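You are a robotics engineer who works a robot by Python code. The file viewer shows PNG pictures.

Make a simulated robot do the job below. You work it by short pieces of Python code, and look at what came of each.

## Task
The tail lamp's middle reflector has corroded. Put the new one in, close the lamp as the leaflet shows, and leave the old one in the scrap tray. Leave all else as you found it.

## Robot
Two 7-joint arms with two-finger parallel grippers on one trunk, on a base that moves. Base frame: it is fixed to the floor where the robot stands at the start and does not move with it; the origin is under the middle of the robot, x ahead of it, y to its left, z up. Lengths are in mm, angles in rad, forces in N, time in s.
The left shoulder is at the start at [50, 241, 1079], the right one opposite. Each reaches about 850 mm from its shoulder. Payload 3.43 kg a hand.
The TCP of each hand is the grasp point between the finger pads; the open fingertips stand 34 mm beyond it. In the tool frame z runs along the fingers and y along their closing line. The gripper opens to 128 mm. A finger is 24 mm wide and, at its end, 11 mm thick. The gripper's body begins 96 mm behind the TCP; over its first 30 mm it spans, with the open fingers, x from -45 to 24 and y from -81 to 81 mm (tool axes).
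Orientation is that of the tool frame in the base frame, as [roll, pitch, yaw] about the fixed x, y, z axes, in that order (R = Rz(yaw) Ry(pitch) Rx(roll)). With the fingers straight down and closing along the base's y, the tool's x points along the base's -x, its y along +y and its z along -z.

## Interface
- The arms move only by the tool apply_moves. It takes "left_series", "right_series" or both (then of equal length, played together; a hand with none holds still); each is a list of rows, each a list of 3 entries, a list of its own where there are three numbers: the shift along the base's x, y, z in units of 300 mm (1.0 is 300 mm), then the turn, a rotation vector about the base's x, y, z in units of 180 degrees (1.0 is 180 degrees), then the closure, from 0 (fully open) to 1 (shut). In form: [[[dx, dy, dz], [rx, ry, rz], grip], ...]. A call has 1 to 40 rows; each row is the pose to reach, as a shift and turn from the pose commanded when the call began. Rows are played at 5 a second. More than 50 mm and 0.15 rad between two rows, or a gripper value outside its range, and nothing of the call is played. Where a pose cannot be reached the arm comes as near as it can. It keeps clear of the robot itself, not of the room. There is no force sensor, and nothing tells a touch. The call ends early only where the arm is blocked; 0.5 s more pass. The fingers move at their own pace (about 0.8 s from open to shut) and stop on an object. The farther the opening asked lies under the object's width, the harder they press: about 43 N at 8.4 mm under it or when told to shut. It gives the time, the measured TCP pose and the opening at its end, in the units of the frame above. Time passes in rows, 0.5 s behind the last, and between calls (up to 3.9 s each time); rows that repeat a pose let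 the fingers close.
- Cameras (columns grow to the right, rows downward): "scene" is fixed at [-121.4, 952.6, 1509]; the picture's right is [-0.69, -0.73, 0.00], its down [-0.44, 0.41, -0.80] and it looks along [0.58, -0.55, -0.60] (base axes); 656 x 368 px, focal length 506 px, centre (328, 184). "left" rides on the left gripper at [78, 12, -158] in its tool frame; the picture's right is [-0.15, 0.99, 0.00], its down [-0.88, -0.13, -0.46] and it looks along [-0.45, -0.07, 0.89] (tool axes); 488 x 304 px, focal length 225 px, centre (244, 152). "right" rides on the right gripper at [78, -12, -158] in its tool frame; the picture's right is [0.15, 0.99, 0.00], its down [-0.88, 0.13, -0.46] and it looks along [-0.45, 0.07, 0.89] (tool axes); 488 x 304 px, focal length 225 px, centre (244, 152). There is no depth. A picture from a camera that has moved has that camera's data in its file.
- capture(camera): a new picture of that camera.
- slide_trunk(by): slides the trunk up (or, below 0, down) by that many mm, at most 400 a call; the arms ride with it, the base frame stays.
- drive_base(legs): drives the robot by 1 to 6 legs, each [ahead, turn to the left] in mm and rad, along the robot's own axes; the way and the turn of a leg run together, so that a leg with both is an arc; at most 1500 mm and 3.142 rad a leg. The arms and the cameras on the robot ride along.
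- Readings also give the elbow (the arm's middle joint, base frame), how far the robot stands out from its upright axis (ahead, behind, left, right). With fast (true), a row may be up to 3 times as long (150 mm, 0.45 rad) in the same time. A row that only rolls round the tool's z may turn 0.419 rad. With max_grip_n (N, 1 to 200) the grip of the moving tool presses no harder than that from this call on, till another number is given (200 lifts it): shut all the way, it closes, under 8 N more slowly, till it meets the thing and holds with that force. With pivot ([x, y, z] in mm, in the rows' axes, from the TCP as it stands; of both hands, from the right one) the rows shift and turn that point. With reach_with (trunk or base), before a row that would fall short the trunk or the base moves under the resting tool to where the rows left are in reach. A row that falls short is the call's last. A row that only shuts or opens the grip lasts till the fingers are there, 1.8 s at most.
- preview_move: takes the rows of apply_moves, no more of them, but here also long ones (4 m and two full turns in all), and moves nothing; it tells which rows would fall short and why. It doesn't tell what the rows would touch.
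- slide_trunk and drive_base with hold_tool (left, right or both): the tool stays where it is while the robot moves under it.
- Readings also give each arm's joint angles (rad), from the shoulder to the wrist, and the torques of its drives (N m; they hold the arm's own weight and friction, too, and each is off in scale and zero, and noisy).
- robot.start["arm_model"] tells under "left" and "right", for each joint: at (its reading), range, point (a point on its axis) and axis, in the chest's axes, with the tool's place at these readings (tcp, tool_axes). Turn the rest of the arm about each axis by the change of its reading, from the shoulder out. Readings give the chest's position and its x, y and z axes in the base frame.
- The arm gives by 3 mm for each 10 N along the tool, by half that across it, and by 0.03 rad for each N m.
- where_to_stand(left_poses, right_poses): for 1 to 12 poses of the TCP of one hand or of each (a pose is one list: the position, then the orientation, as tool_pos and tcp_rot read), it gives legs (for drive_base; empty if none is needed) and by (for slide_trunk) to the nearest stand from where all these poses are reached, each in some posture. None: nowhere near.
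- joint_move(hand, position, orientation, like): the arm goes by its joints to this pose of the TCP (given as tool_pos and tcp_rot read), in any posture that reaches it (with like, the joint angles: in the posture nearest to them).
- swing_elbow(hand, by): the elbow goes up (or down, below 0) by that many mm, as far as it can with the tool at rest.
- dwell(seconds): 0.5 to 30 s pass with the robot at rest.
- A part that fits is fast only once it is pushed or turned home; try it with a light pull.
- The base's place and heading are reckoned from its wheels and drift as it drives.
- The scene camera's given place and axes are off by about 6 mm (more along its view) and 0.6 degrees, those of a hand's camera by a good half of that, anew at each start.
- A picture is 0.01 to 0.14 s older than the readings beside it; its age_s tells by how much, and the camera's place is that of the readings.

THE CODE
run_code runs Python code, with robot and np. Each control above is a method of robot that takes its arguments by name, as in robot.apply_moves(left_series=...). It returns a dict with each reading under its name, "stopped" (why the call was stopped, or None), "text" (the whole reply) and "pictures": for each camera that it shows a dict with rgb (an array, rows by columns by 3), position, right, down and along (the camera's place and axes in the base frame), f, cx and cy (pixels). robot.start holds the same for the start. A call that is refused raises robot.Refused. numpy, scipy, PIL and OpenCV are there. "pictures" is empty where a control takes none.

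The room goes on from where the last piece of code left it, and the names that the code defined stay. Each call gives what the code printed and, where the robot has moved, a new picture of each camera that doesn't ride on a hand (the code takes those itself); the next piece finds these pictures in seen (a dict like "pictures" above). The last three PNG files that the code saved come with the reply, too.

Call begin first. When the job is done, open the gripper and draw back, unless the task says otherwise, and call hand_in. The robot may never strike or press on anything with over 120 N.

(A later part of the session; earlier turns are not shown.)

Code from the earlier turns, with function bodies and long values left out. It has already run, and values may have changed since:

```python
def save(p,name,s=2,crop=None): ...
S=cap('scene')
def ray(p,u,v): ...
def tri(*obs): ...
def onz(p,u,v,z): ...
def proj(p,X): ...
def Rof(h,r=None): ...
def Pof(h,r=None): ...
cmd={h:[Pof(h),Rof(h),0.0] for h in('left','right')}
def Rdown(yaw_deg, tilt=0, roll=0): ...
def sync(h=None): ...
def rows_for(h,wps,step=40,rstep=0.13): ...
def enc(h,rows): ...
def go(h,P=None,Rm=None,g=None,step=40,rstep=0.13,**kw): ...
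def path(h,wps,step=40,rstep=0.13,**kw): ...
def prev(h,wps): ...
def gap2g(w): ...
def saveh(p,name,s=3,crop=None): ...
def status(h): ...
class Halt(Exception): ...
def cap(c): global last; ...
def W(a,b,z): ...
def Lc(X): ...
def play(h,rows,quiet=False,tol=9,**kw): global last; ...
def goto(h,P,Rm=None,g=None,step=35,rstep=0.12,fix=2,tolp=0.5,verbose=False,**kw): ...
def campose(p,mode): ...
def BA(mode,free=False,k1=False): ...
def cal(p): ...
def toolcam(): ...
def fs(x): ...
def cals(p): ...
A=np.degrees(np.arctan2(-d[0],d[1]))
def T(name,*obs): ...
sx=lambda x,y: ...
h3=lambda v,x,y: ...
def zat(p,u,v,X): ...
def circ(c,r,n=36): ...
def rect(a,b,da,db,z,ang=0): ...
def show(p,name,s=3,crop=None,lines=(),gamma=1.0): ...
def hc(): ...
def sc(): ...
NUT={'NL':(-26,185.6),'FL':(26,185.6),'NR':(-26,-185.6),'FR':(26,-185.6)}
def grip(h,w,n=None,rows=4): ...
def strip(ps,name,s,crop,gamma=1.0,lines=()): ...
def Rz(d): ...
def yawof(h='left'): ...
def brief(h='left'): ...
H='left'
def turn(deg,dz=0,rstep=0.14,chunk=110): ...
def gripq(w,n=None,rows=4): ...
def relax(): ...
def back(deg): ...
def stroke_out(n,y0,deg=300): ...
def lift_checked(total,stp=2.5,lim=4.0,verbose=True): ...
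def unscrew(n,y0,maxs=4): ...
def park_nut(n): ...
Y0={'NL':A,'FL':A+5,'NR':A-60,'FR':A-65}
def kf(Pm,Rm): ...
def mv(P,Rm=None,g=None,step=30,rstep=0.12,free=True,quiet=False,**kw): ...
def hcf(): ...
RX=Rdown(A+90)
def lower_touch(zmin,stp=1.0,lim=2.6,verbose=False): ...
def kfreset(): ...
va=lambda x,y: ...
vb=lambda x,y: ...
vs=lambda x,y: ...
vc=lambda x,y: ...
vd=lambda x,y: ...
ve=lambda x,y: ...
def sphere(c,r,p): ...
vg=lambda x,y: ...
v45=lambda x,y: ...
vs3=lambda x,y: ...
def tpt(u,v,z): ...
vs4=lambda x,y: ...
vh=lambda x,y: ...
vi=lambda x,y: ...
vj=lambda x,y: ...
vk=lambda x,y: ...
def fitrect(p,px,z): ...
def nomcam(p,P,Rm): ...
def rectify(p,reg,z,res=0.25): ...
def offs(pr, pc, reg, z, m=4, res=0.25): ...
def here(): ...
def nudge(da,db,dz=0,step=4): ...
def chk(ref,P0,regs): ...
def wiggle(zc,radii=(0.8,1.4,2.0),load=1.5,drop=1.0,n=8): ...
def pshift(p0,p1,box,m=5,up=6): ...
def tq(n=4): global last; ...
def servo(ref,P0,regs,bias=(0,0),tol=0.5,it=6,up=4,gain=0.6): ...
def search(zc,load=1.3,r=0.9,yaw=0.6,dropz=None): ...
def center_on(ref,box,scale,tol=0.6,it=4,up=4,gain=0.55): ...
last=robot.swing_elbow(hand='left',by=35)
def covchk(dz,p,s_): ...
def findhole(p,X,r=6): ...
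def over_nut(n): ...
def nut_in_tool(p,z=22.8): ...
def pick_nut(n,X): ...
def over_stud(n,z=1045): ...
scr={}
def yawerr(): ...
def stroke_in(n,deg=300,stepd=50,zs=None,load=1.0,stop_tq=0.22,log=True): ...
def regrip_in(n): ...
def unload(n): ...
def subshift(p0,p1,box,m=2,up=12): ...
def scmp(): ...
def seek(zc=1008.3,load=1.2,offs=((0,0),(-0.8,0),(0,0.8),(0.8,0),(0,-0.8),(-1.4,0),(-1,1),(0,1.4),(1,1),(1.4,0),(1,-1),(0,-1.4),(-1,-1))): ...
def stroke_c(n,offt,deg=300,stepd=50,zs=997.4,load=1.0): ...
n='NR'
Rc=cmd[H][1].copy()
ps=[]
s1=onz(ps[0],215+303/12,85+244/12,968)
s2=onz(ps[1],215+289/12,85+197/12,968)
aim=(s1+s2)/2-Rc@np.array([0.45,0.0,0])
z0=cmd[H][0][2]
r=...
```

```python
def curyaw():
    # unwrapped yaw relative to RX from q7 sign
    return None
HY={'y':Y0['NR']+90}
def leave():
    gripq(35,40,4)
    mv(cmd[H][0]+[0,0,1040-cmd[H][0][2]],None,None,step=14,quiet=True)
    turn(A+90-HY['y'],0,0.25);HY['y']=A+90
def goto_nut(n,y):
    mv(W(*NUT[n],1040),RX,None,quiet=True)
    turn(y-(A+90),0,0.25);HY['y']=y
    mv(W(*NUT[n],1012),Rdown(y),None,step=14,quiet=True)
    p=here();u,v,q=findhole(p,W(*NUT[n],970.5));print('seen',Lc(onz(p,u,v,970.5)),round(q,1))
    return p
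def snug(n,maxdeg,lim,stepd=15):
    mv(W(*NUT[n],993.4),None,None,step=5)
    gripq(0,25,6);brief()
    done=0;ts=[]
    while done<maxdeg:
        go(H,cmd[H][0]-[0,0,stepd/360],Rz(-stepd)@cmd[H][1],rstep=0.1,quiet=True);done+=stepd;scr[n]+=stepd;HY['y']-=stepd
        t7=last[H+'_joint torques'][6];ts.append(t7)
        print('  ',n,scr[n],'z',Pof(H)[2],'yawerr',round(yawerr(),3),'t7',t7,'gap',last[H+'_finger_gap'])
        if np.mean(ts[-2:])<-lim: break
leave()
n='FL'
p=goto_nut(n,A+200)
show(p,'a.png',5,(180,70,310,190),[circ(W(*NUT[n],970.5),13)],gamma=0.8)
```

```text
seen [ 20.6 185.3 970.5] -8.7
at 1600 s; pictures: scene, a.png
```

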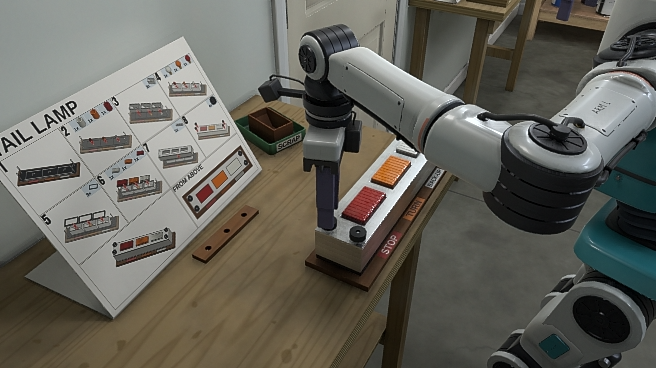

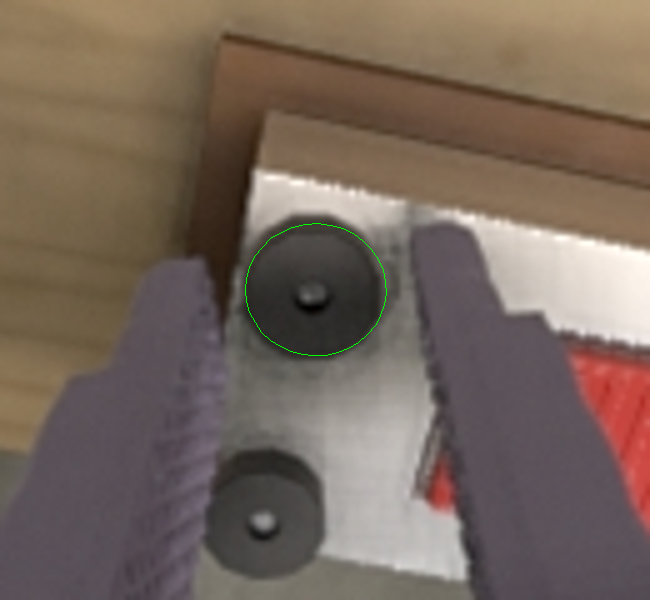

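```python
NUT['FL']=(25.5,185.6)
snug(n,120,0.28)
```

```text
L [ 27.3 184.5 994.2] err [ 2.  -0.5  0.8] yaw -142.9 rerr [0.005 0.    0.004] gap 35.1 q7 0.777 tq [3.11, 5.54, 3.85, -0.58, -0.01, -0.01, 0.03]
L [ 27.3 184.8 994.3] err [ 1.5 -0.1  0.7] yaw -143.0 rerr [ 0.002 -0.     0.001] gap 25.8 q7 0.777 tq [3.23, 4.63, 4.13, 0.07, 0.34, -0.46, -0.01]
   FL 1455 z 994.3 yawerr 0.005 t7 -0.24 gap 25.8
   FL 1470 z 994.2 yawerr -0.0 t7 -0.28 gap 25.8
   FL 1485 z 994.2 yawerr 0.002 t7 -0.26 gap 25.8
   FL 1500 z 994.2 yawerr 0.002 t7 -0.29 gap 25.8
   FL 1515 z 994.2 yawerr 0.006 t7 -0.32 gap 25.8
at 1608 s; pictures: scene
```

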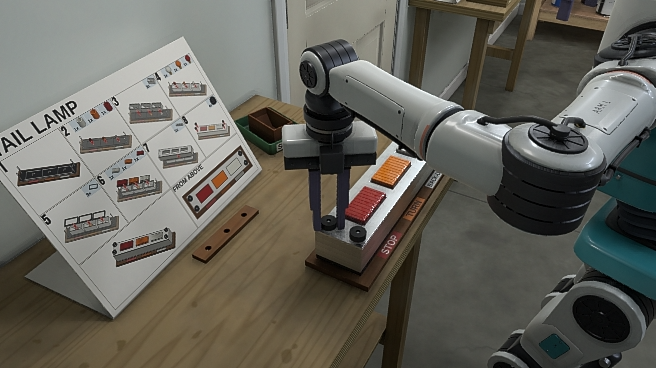

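```python
leave()
n='NL'
p=goto_nut(n,A+200)
show(p,'a.png',5,(180,70,310,190),[circ(W(*NUT[n],970.5),13)],gamma=0.8)
snug(n,90,0.28)
leave()
n='FR'
mv(W(40,0,1045),RX,None);status(H)
p=goto_nut(n,A+150);status(H)
show(p,'b.png',5,(180,70,310,190),[circ(W(*NUT[n],970.5),13)],gamma=0.8)
```

```text
seen [-31.9 184.8 970.5] -12.7
L [-25.2 182.6 994. ] err [ 1.6 -2.6  0.6] yaw -143.2 rerr [-0.004 -0.004 -0.   ] gap 34.5 q7 0.791 tq [1.32, 5.66, 3.42, -0.46, -0.05, -0.13, -0.08]
L [-26.1 184.9 995. ] err [-0.2 -0.2  1.5] yaw -143.0 rerr [0.002 0.004 0.002] gap 25.6 q7 0.792 tq [2.06, 2.85, 3.92, 0.28, 0.51, -0.62, 0.03]
   NL 1485 z 994.9 yawerr 0.001 t7 -0.23 gap 24.2
   NL 1500 z 994.9 yawerr 0.002 t7 -0.25 gap 24.2
   NL 1515 z 994.9 yawerr 0.007 t7 -0.29 gap 24.3
   NL 1530 z 994.8 yawerr 0.002 t7 -0.3 gap 24.2
L [4.1100e+01 5.0000e-01 1.0453e+03] err [0.9 0.8 0.3] yaw 106.8 rerr [-0.002  0.003 -0.002] gap 35.1 q7 -0.56 tq [5.91, 3.53, 3.08, -0.18, -0.1, -0.1, -0.09]
left pos [ 387.1  359.1 1045.3] err [0.7 0.6 0.2] rerr [-0.002  0.003 -0.001] gap 35.1 q [1.335, 1.272, -1.061, 1.997, -1.513, 1.859, -0.56] elb [154.5, 534.4, 1196.7] t 1629.0
seen [  22.3 -181.   970.5] -13.5
left pos [ 425.4  177.9 1012.1] err [-0.6  1.4  0.1] rerr [ 0.003  0.001 -0.003] gap 35.1 q [1.412, 0.74, -1.262, 1.92, -1.613, 1.803, 0.923] elb [290.7, 438.0, 1181.3] t 1633.4
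at 1633 s; pictures: scene, a.png, b.png
```

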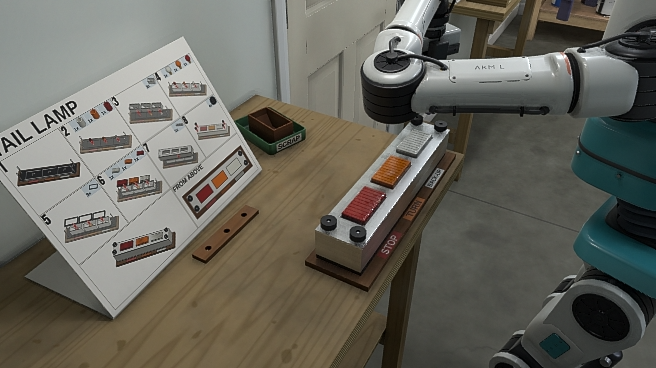

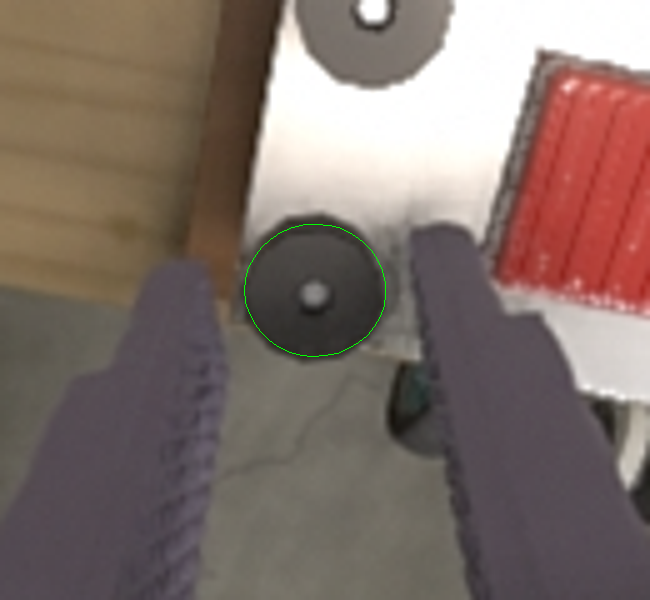

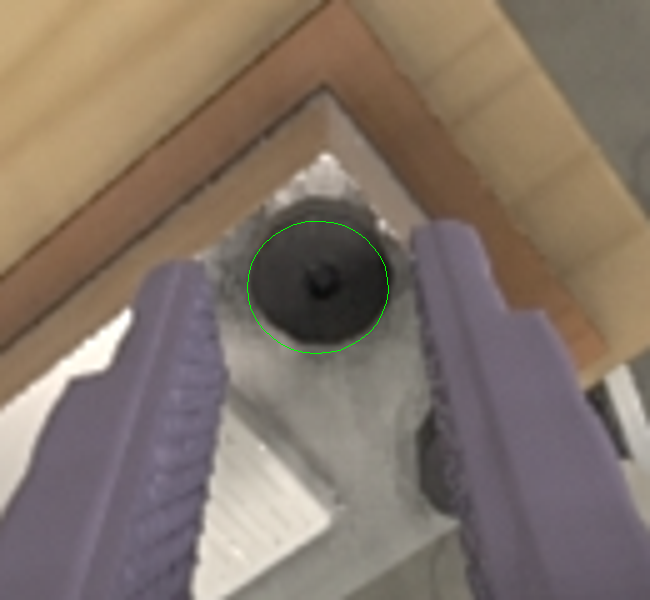

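```python
NUT['FR']=(25.8,-186.3)
snug(n,120,0.29)
gripq(35,40,4)
mv(cmd[H][0]+[0,0,1030-cmd[H][0][2]],None,None,step=14,quiet=True)
turn(A+90-HY['y'],0,0.25);HY['y']=A+90
n='NR'
p=goto_nut(n,A+150);status(H)
show(p,'b.png',5,(180,70,310,190),[circ(W(*NUT[n],970.5),13)],gamma=0.8)
```

```text
L [  26.9 -186.1  994.3] err [1.1 0.5 0.9] yaw 166.7 rerr [ 0.003 -0.    -0.003] gap 35.1 q7 0.916 tq [8.84, 1.51, 3.55, 0.34, -0.03, -0.09, -0.06]
L [  24.1 -185.7  994.1] err [-2.  -0.   0.5] yaw 166.8 rerr [-0.002  0.001 -0.001] gap 25.8 q7 0.922 tq [9.12, 3.45, 3.63, -0.5, -0.66, 0.59, 0.0]
   FR 1375 z 994.1 yawerr -0.002 t7 -0.17 gap 25.8
   FR 1390 z 994.1 yawerr -0.003 t7 -0.19 gap 25.8
   FR 1405 z 994.0 yawerr 0.007 t7 -0.18 gap 25.8
   FR 1420 z 994.0 yawerr 0.006 t7 -0.23 gap 25.7
   FR 1435 z 994.0 yawerr 0.005 t7 -0.25 gap 25.7
   FR 1450 z 993.6 yawerr 0.005 t7 -0.23 gap 25.7
   FR 1465 z 993.6 yawerr -0.004 t7 0.03 gap 24.7
   FR 1480 z 993.6 yawerr 0.002 t7 -0.24 gap 24.0
seen [ -30.8 -182.1  970.5] -11.6
left pos [ 376.3  159.6 1013. ] err [-0.2 -0.9  0.8] rerr [-0.     0.002  0.   ] gap 35.4 q [1.51, 0.773, -1.375, 2.101, -1.529, 1.724, 1.098] elb [285.6, 446.6, 1200.3] t 1652.7
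at 1653 s; pictures: scene, b.png
```

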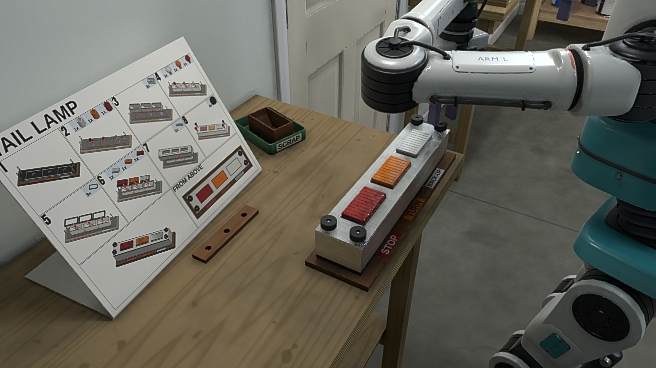

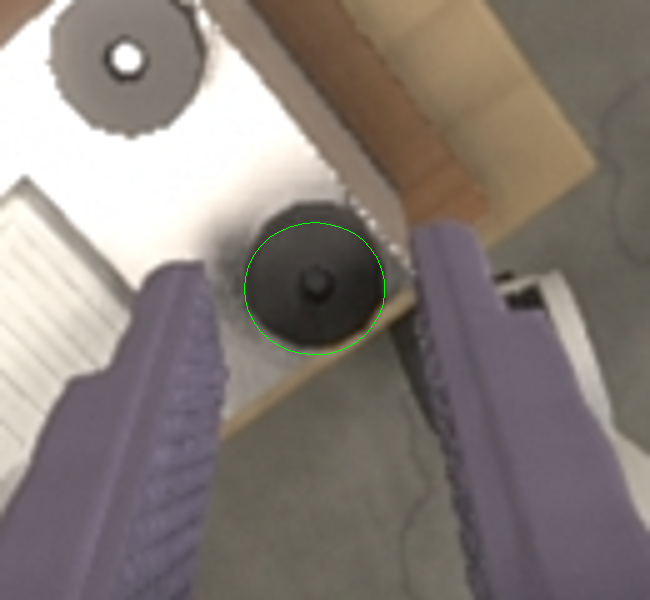

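```python
def snug(n,maxdeg,lim,stepd=15,fn=35):
    mv(W(*NUT[n],993.4),None,None,step=5)
    gripq(0,fn,6);brief()
    done=0;ts=[]
    while done<maxdeg:
        go(H,cmd[H][0]-[0,0,stepd/360],Rz(-stepd)@cmd[H][1],rstep=0.1,quiet=True);done+=stepd;scr[n]+=stepd;HY['y']-=stepd
        t7=last[H+'_joint torques'][6];ts.append(t7)
        print('  ',n,scr[n],'z',Pof(H)[2],'yawerr',round(yawerr(),3),'t7',t7,'gap',last[H+'_finger_gap'])
        if len(ts)>1 and np.mean(ts[-2:])<-lim: break
snug(n,105,0.29)
gripq(35,40,4)
mv(cmd[H][0]+[0,0,1030-cmd[H][0][2]],None,None,step=14,quiet=True)
turn(A+90-HY['y'],0,0.25);HY['y']=A+90
n='FR'
p=goto_nut(n,A+150)
snug(n,60,0.29)
```

```text
L [ -25.6 -187.1  993.3] err [ 1.1 -0.5 -0.1] yaw 166.9 rerr [-0.     0.002  0.   ] gap 35.4 q7 1.091 tq [7.99, 1.19, 3.38, 0.43, -0.11, -0.11, 0.01]
L [ -26.  -187.4  993.2] err [ 0.6 -0.9 -0.2] yaw 166.9 rerr [-0.002  0.002  0.   ] gap 25.8 q7 1.091 tq [8.02, 0.83, 3.56, 0.24, 0.01, -0.03, -0.05]
   NR 1425 z 993.4 yawerr 0.002 t7 -0.24 gap 25.8
   NR 1440 z 993.4 yawerr 0.007 t7 -0.27 gap 25.8
   NR 1455 z 993.4 yawerr 0.003 t7 -0.31 gap 25.8
seen [  25.2 -186.   970.5] -9.6
L [  24.3 -186.1  994.1] err [-1.5 -0.2  0.7] yaw 167.0 rerr [ 0.001 -0.001  0.002] gap 34.7 q7 0.927 tq [8.55, 0.27, 3.45, -0.22, -0.1, -0.14, -0.09]
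L [  25.3 -186.4  995.3] err [-0.2 -0.2  1.8] yaw 167.0 rerr [-0.    -0.001  0.002] gap 25.4 q7 0.927 tq [9.42, 1.45, 3.88, -0.6, -0.54, 0.16, -0.04]
   FR 1495 z 995.3 yawerr 0.004 t7 -0.29 gap 25.4
   FR 1510 z 995.3 yawerr 0.005 t7 -0.34 gap 25.4
at 1671 s; pictures: scene
```

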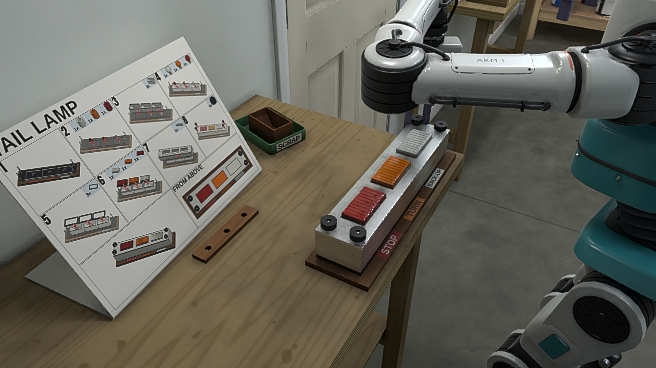

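```python
leave()
mv(W(60,-120,1120),RX,None)
q=cap('scene')
for nm,bx in dict(NL=(351,227,365,238),FL=(321,215,336,227),FR=(413,114,424,126),NR=(433,119,449,133),corner=(312,224,320,236),bottom=(318,252,358,276),red=(350,195,378,215),orange=(375,160,408,185),white=(398,132,430,156),board=(355,270,380,292)).items():
    print(nm,subshift(S,q,bx))
strip([S,q],'b.png',4,(290,100,480,300))
```

```text
L [  61.1 -119.  1119.6] err [ 0.8  1.3 -0.4] yaw 106.9 rerr [-0.002 -0.005  0.001] gap 34.5 q7 -0.346 tq [8.66, -1.77, 3.42, -1.5, -0.1, -0.03, -0.02]
NL ((0.0, 0.0), 0.96)
FL ((0.0, 0.08), 0.97)
FR ((0.0, -0.08), 0.98)
NR ((0.0, 0.08), 0.98)
corner ((-0.83, 0.08), 0.97)
bottom ((-0.42, 0.08), 0.99)
red ((-0.42, 0.08), 0.85)
orange ((-0.08, 0.0), 0.96)
white ((0.0, 0.0), 0.95)
board ((-0.08, 0.08), 0.98)
at 1676 s; pictures: scene, b.png
```

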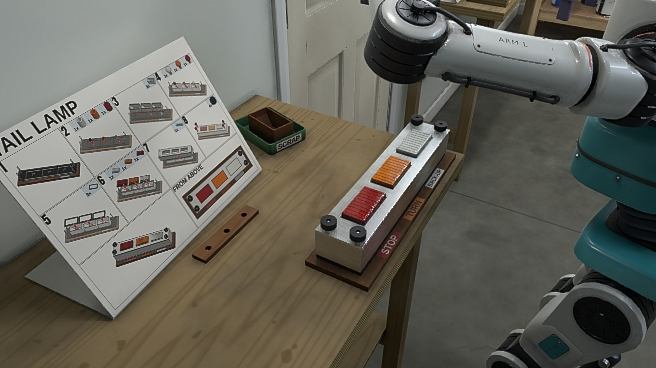

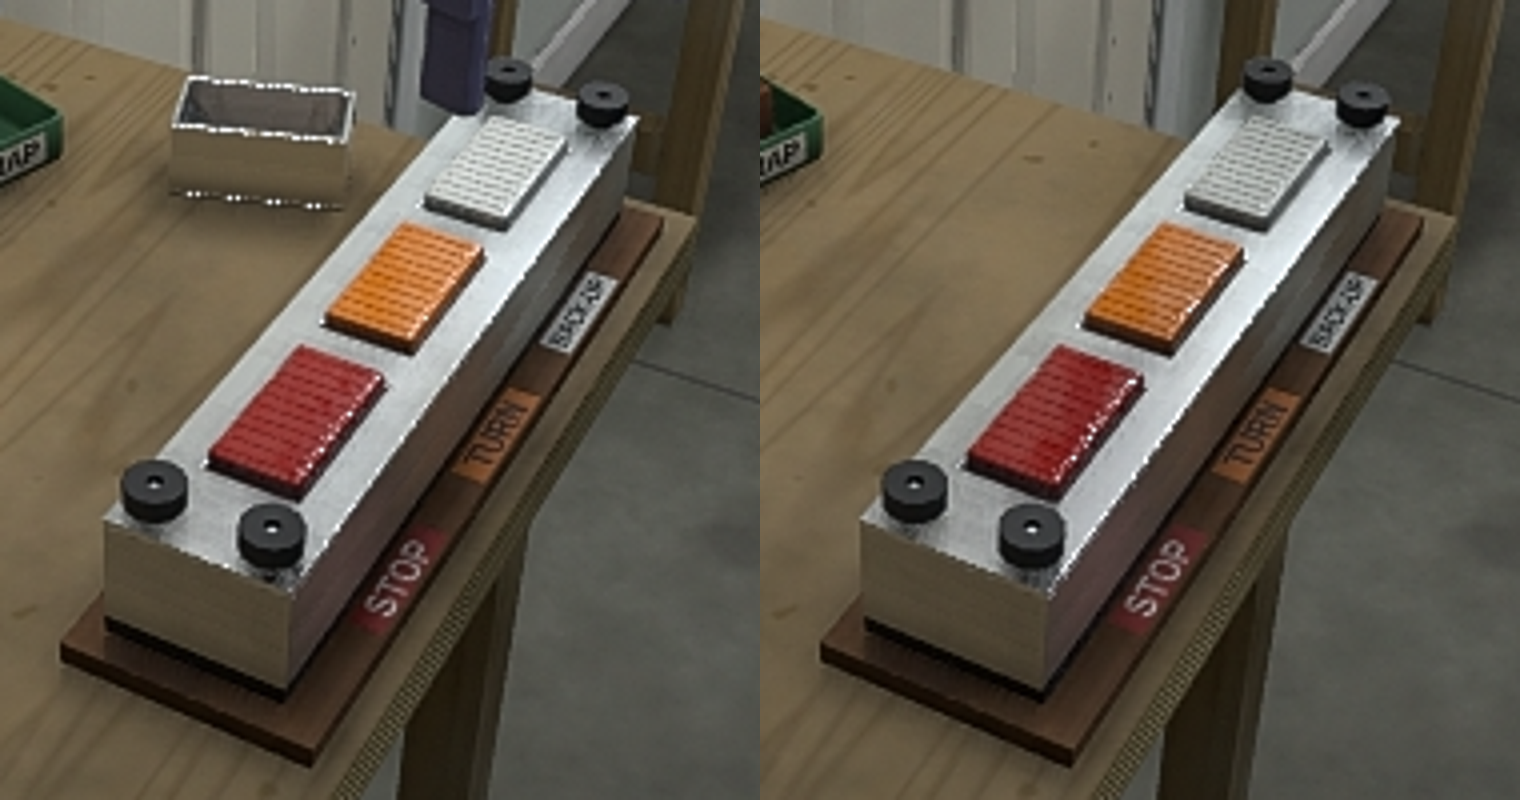

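```python
mv(W(40,-150,1045),RX,None,quiet=True)
for n,y,md in (('FR',A+150,45),('NL',A+170,30),('FL',A+170,30),('NR',A+150,30)):
    if n=='NR': mv(W(40,0,1045),RX,None,quiet=True)
    p=goto_nut(n,y)
    snug(n,md,0.33)
    leave()
print(scr)
```

```text
seen [  24.7 -186.7  970.5] -9.2
L [  26.  -185.5  994.2] err [-0.   0.8  0.8] yaw 166.7 rerr [ 0.001  0.002 -0.003] gap 34.5 q7 0.918 tq [8.79, -0.18, 3.75, -0.13, 0.02, -0.05, -0.04]
L [  25.8 -186.1  994. ] err [-0.   0.   0.5] yaw 166.6 rerr [-0.002  0.002 -0.004] gap 25.8 q7 0.916 tq [9.1, 0.85, 3.45, -1.4, -0.57, 0.21, -0.01]
   FR 1525 z 994.1 yawerr 0.011 t7 -0.3 gap 24.2
   FR 1540 z 994.2 yawerr 0.006 t7 -0.31 gap 24.2
   FR 1555 z 992.5 yawerr 0.015 t7 -0.67 gap 24.8
seen [-30.9 187.8 970.5] -12.7
L [-26.9 185.5 992.9] err [-0.8 -0.3 -0.5] yaw -173.2 rerr [-0.003  0.    -0.001] gap 34.5 q7 0.267 tq [1.79, 1.33, 3.51, 0.02, -0.05, -0.07, 0.0]
L [-26.9 185.9 992.9] err [-0.7  0.1 -0.4] yaw -173.2 rerr [-0.002  0.001 -0.001] gap 25.9 q7 0.267 tq [1.55, 0.69, 3.52, -0.34, 0.07, -0.03, -0.03]
   NL 1545 z 992.9 yawerr 0.01 t7 -0.43 gap 25.9
   NL 1560 z 992.9 yawerr 0.012 t7 -0.48 gap 25.9
seen [ 22.2 187.6 970.5] -14.3
L [ 24.8 185.2 994.7] err [-0.6 -0.6  1.3] yaw -173.4 rerr [ 0.001  0.003 -0.003] gap 34.4 q7 0.248 tq [2.97, 3.71, 3.51, -0.06, -0.05, -0.09, -0.03]
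L [ 24.7 185.5 994.8] err [-0.7 -0.2  1.2] yaw -173.2 rerr [0.001 0.002 0.   ] gap 25.6 q7 0.248 tq [2.94, 3.31, 3.97, -0.27, 0.01, -0.08, -0.03]
   FL 1530 z 994.7 yawerr 0.009 t7 -0.34 gap 25.6
   FL 1545 z 994.7 yawerr 0.011 t7 -0.37 gap 25.6
seen [ -27.5 -186.8  970.5] -11.3
L [ -26.3 -186.4  992.7] err [ 0.2 -0.1 -0.7] yaw 166.8 rerr [-0.002 -0.001 -0.001] gap 34.7 q7 1.087 tq [8.22, 0.47, 3.33, 0.11, -0.04, -0.07, -0.02]
L [ -25.3 -187.6  992.8] err [ 1.5 -0.8 -0.5] yaw 166.7 rerr [-0.001 -0.002 -0.002] gap 25.7 q7 1.094 tq [8.17, 0.46, 3.54, -0.28, 0.0, -0.02, -0.04]
   NR 1470 z 992.8 yawerr 0.007 t7 -0.27 gap 25.7
   NR 1485 z 992.7 yawerr 0.008 t7 -0.34 gap 25.7
{'NL': 1560, 'FL': 1545, 'FR': 1555, 'NR': 1485}
at 1734 s; pictures: scene
```

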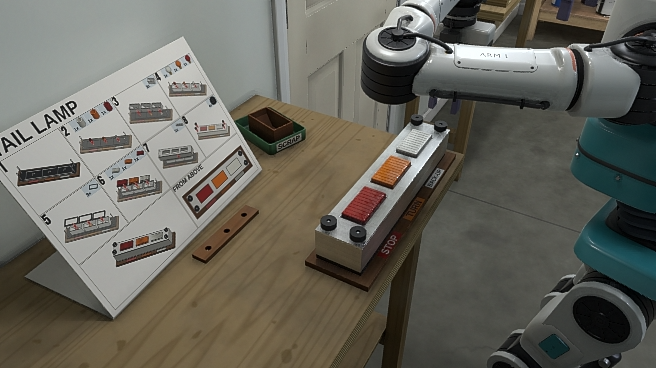

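```python
mv(W(60,-120,1120),RX,None)
q=cap('scene')
for nm,bx in dict(NL=(351,227,365,238),FL=(321,215,336,227),FR=(413,114,424,126),NR=(433,119,449,133),corner=(312,224,320,236),bottom=(318,252,358,276),red=(350,195,378,215),orange=(375,160,408,185),white=(398,132,430,156),board=(355,270,380,292)).items():
    print(nm,subshift(S,q,bx))
strip([S,q],'b.png',1,(0,0,656,368))
pp=[]
for b in (-110,0,120):
    mv(W(0,b,1075),RX,None,quiet=True);pp.append(here())
strip(pp,'a.png',2,(110,0,380,304),gamma=1.0)
```

```text
L [  62.7 -119.8 1121.2] err [2.6 1.  1.2] yaw 106.9 rerr [-0.002 -0.     0.   ] gap 34.7 q7 -0.356 tq [8.58, -2.11, 3.73, -1.02, -0.11, -0.07, 0.01]
NL ((0.0, 0.08), 0.96)
FL ((0.0, 0.08), 0.97)
FR ((-0.08, 0.0), 0.98)
NR ((0.0, 0.08), 0.97)
corner ((-0.83, 0.08), 0.98)
bottom ((-0.5, 0.08), 0.99)
red ((-0.5, 0.17), 0.85)
orange ((-0.08, 0.0), 0.96)
white ((0.0, 0.0), 0.95)
board ((-0.08, 0.08), 0.98)
at 1740 s; pictures: scene, b.png, a.png
```

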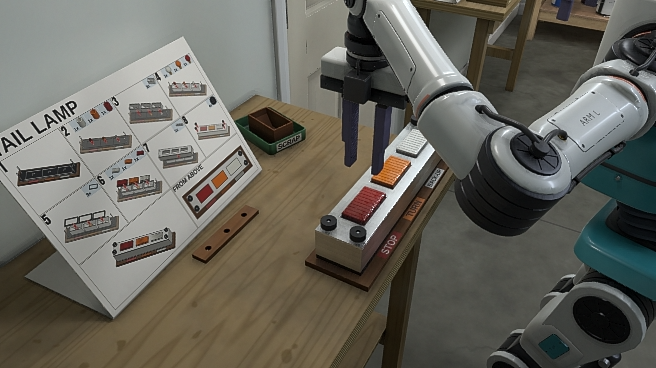

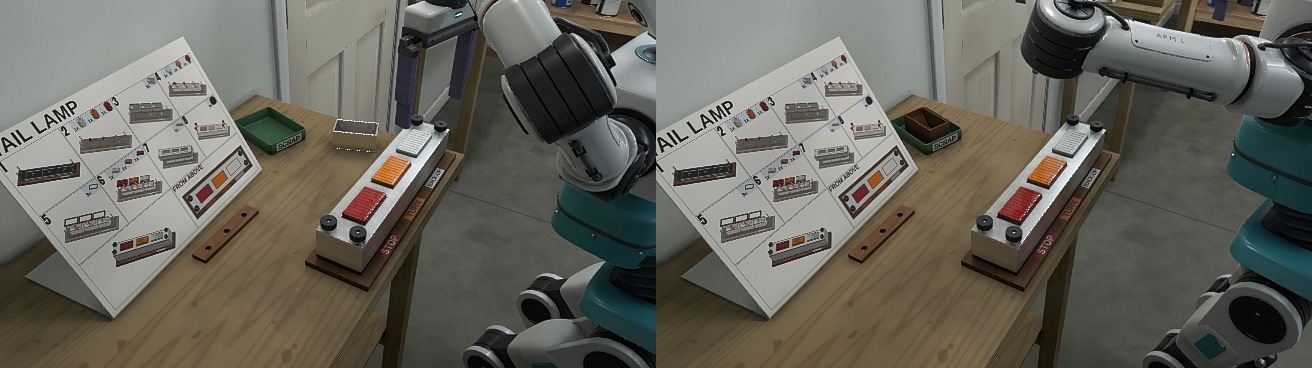

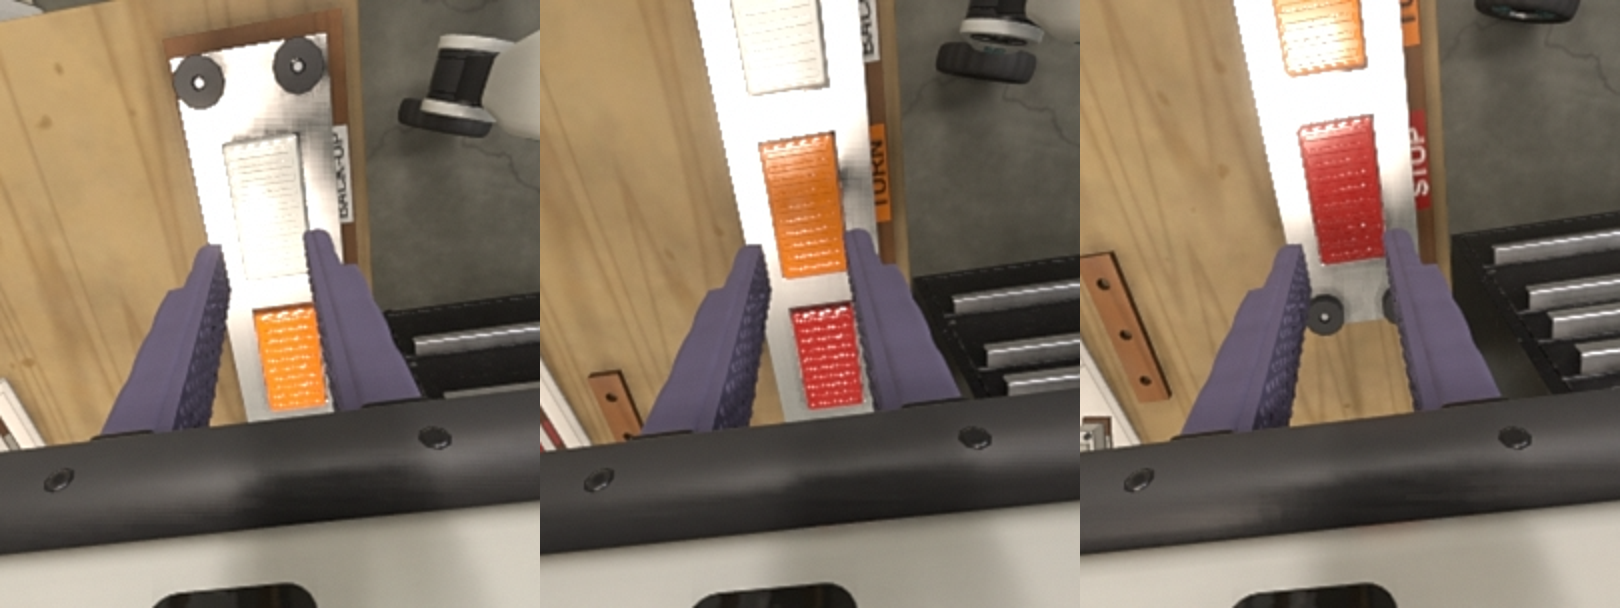

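```python
mv(W(0,0,1120),RX,None,quiet=True)
mv(W(0,-60,1200),RX,None)
gripq(128,200,6)
r=robot.dwell(seconds=3)
status(H)
q=cap('scene')
show(q,'a.png',8,(225,95,325,165),[])
show(q,'b.png',4,(290,100,480,300),[])
```

```text
L [-1.0000e-01 -6.0100e+01  1.1997e+03] err [-0.1 -0.1 -0.3] yaw 106.9 rerr [ 0.001 -0.     0.   ] gap 34.7 q7 -0.302 tq [6.7, -3.94, 2.94, -2.26, 0.02, -0.04, -0.04]
left pos [ 364.8  288.9 1199.7] err [-0.5 -0.4 -0.2] rerr [-0.001 -0.001  0.   ] gap 128.2 q [2.059, 1.045, -1.415, 1.897, -1.117, 2.019, -0.3] elb [204.8, 501.0, 1297.9] t 1745.6
at 1749 s; pictures: scene, a.png, b.png
```

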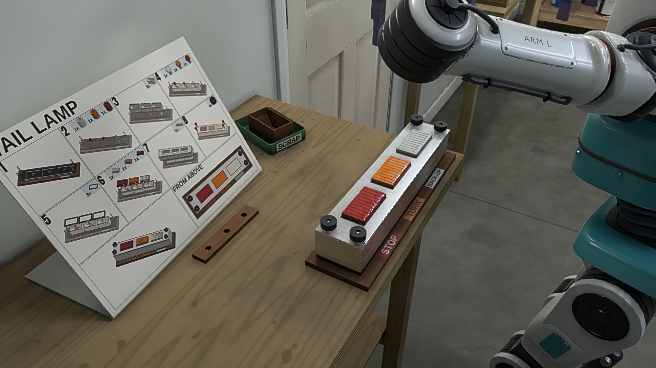

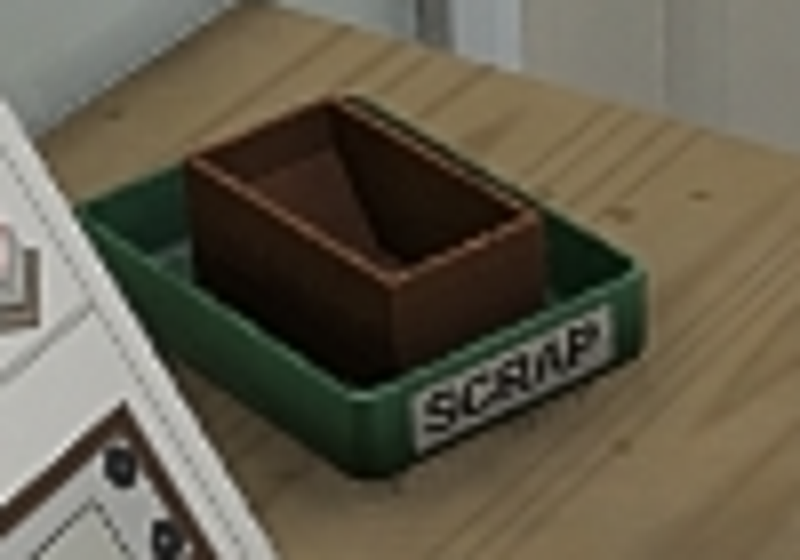

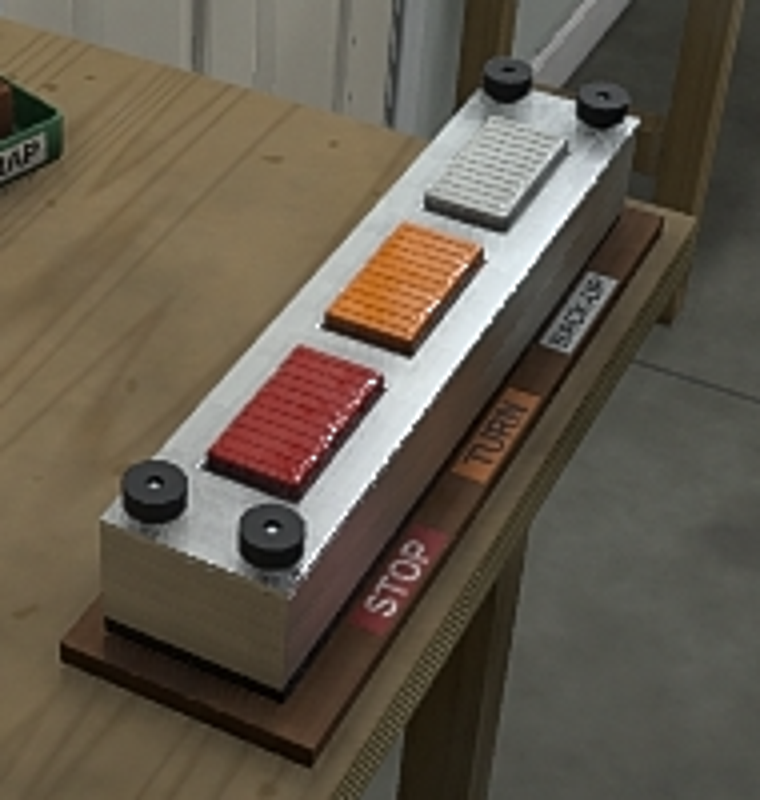

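Request:
hand_in()

```text
Handed in.
```

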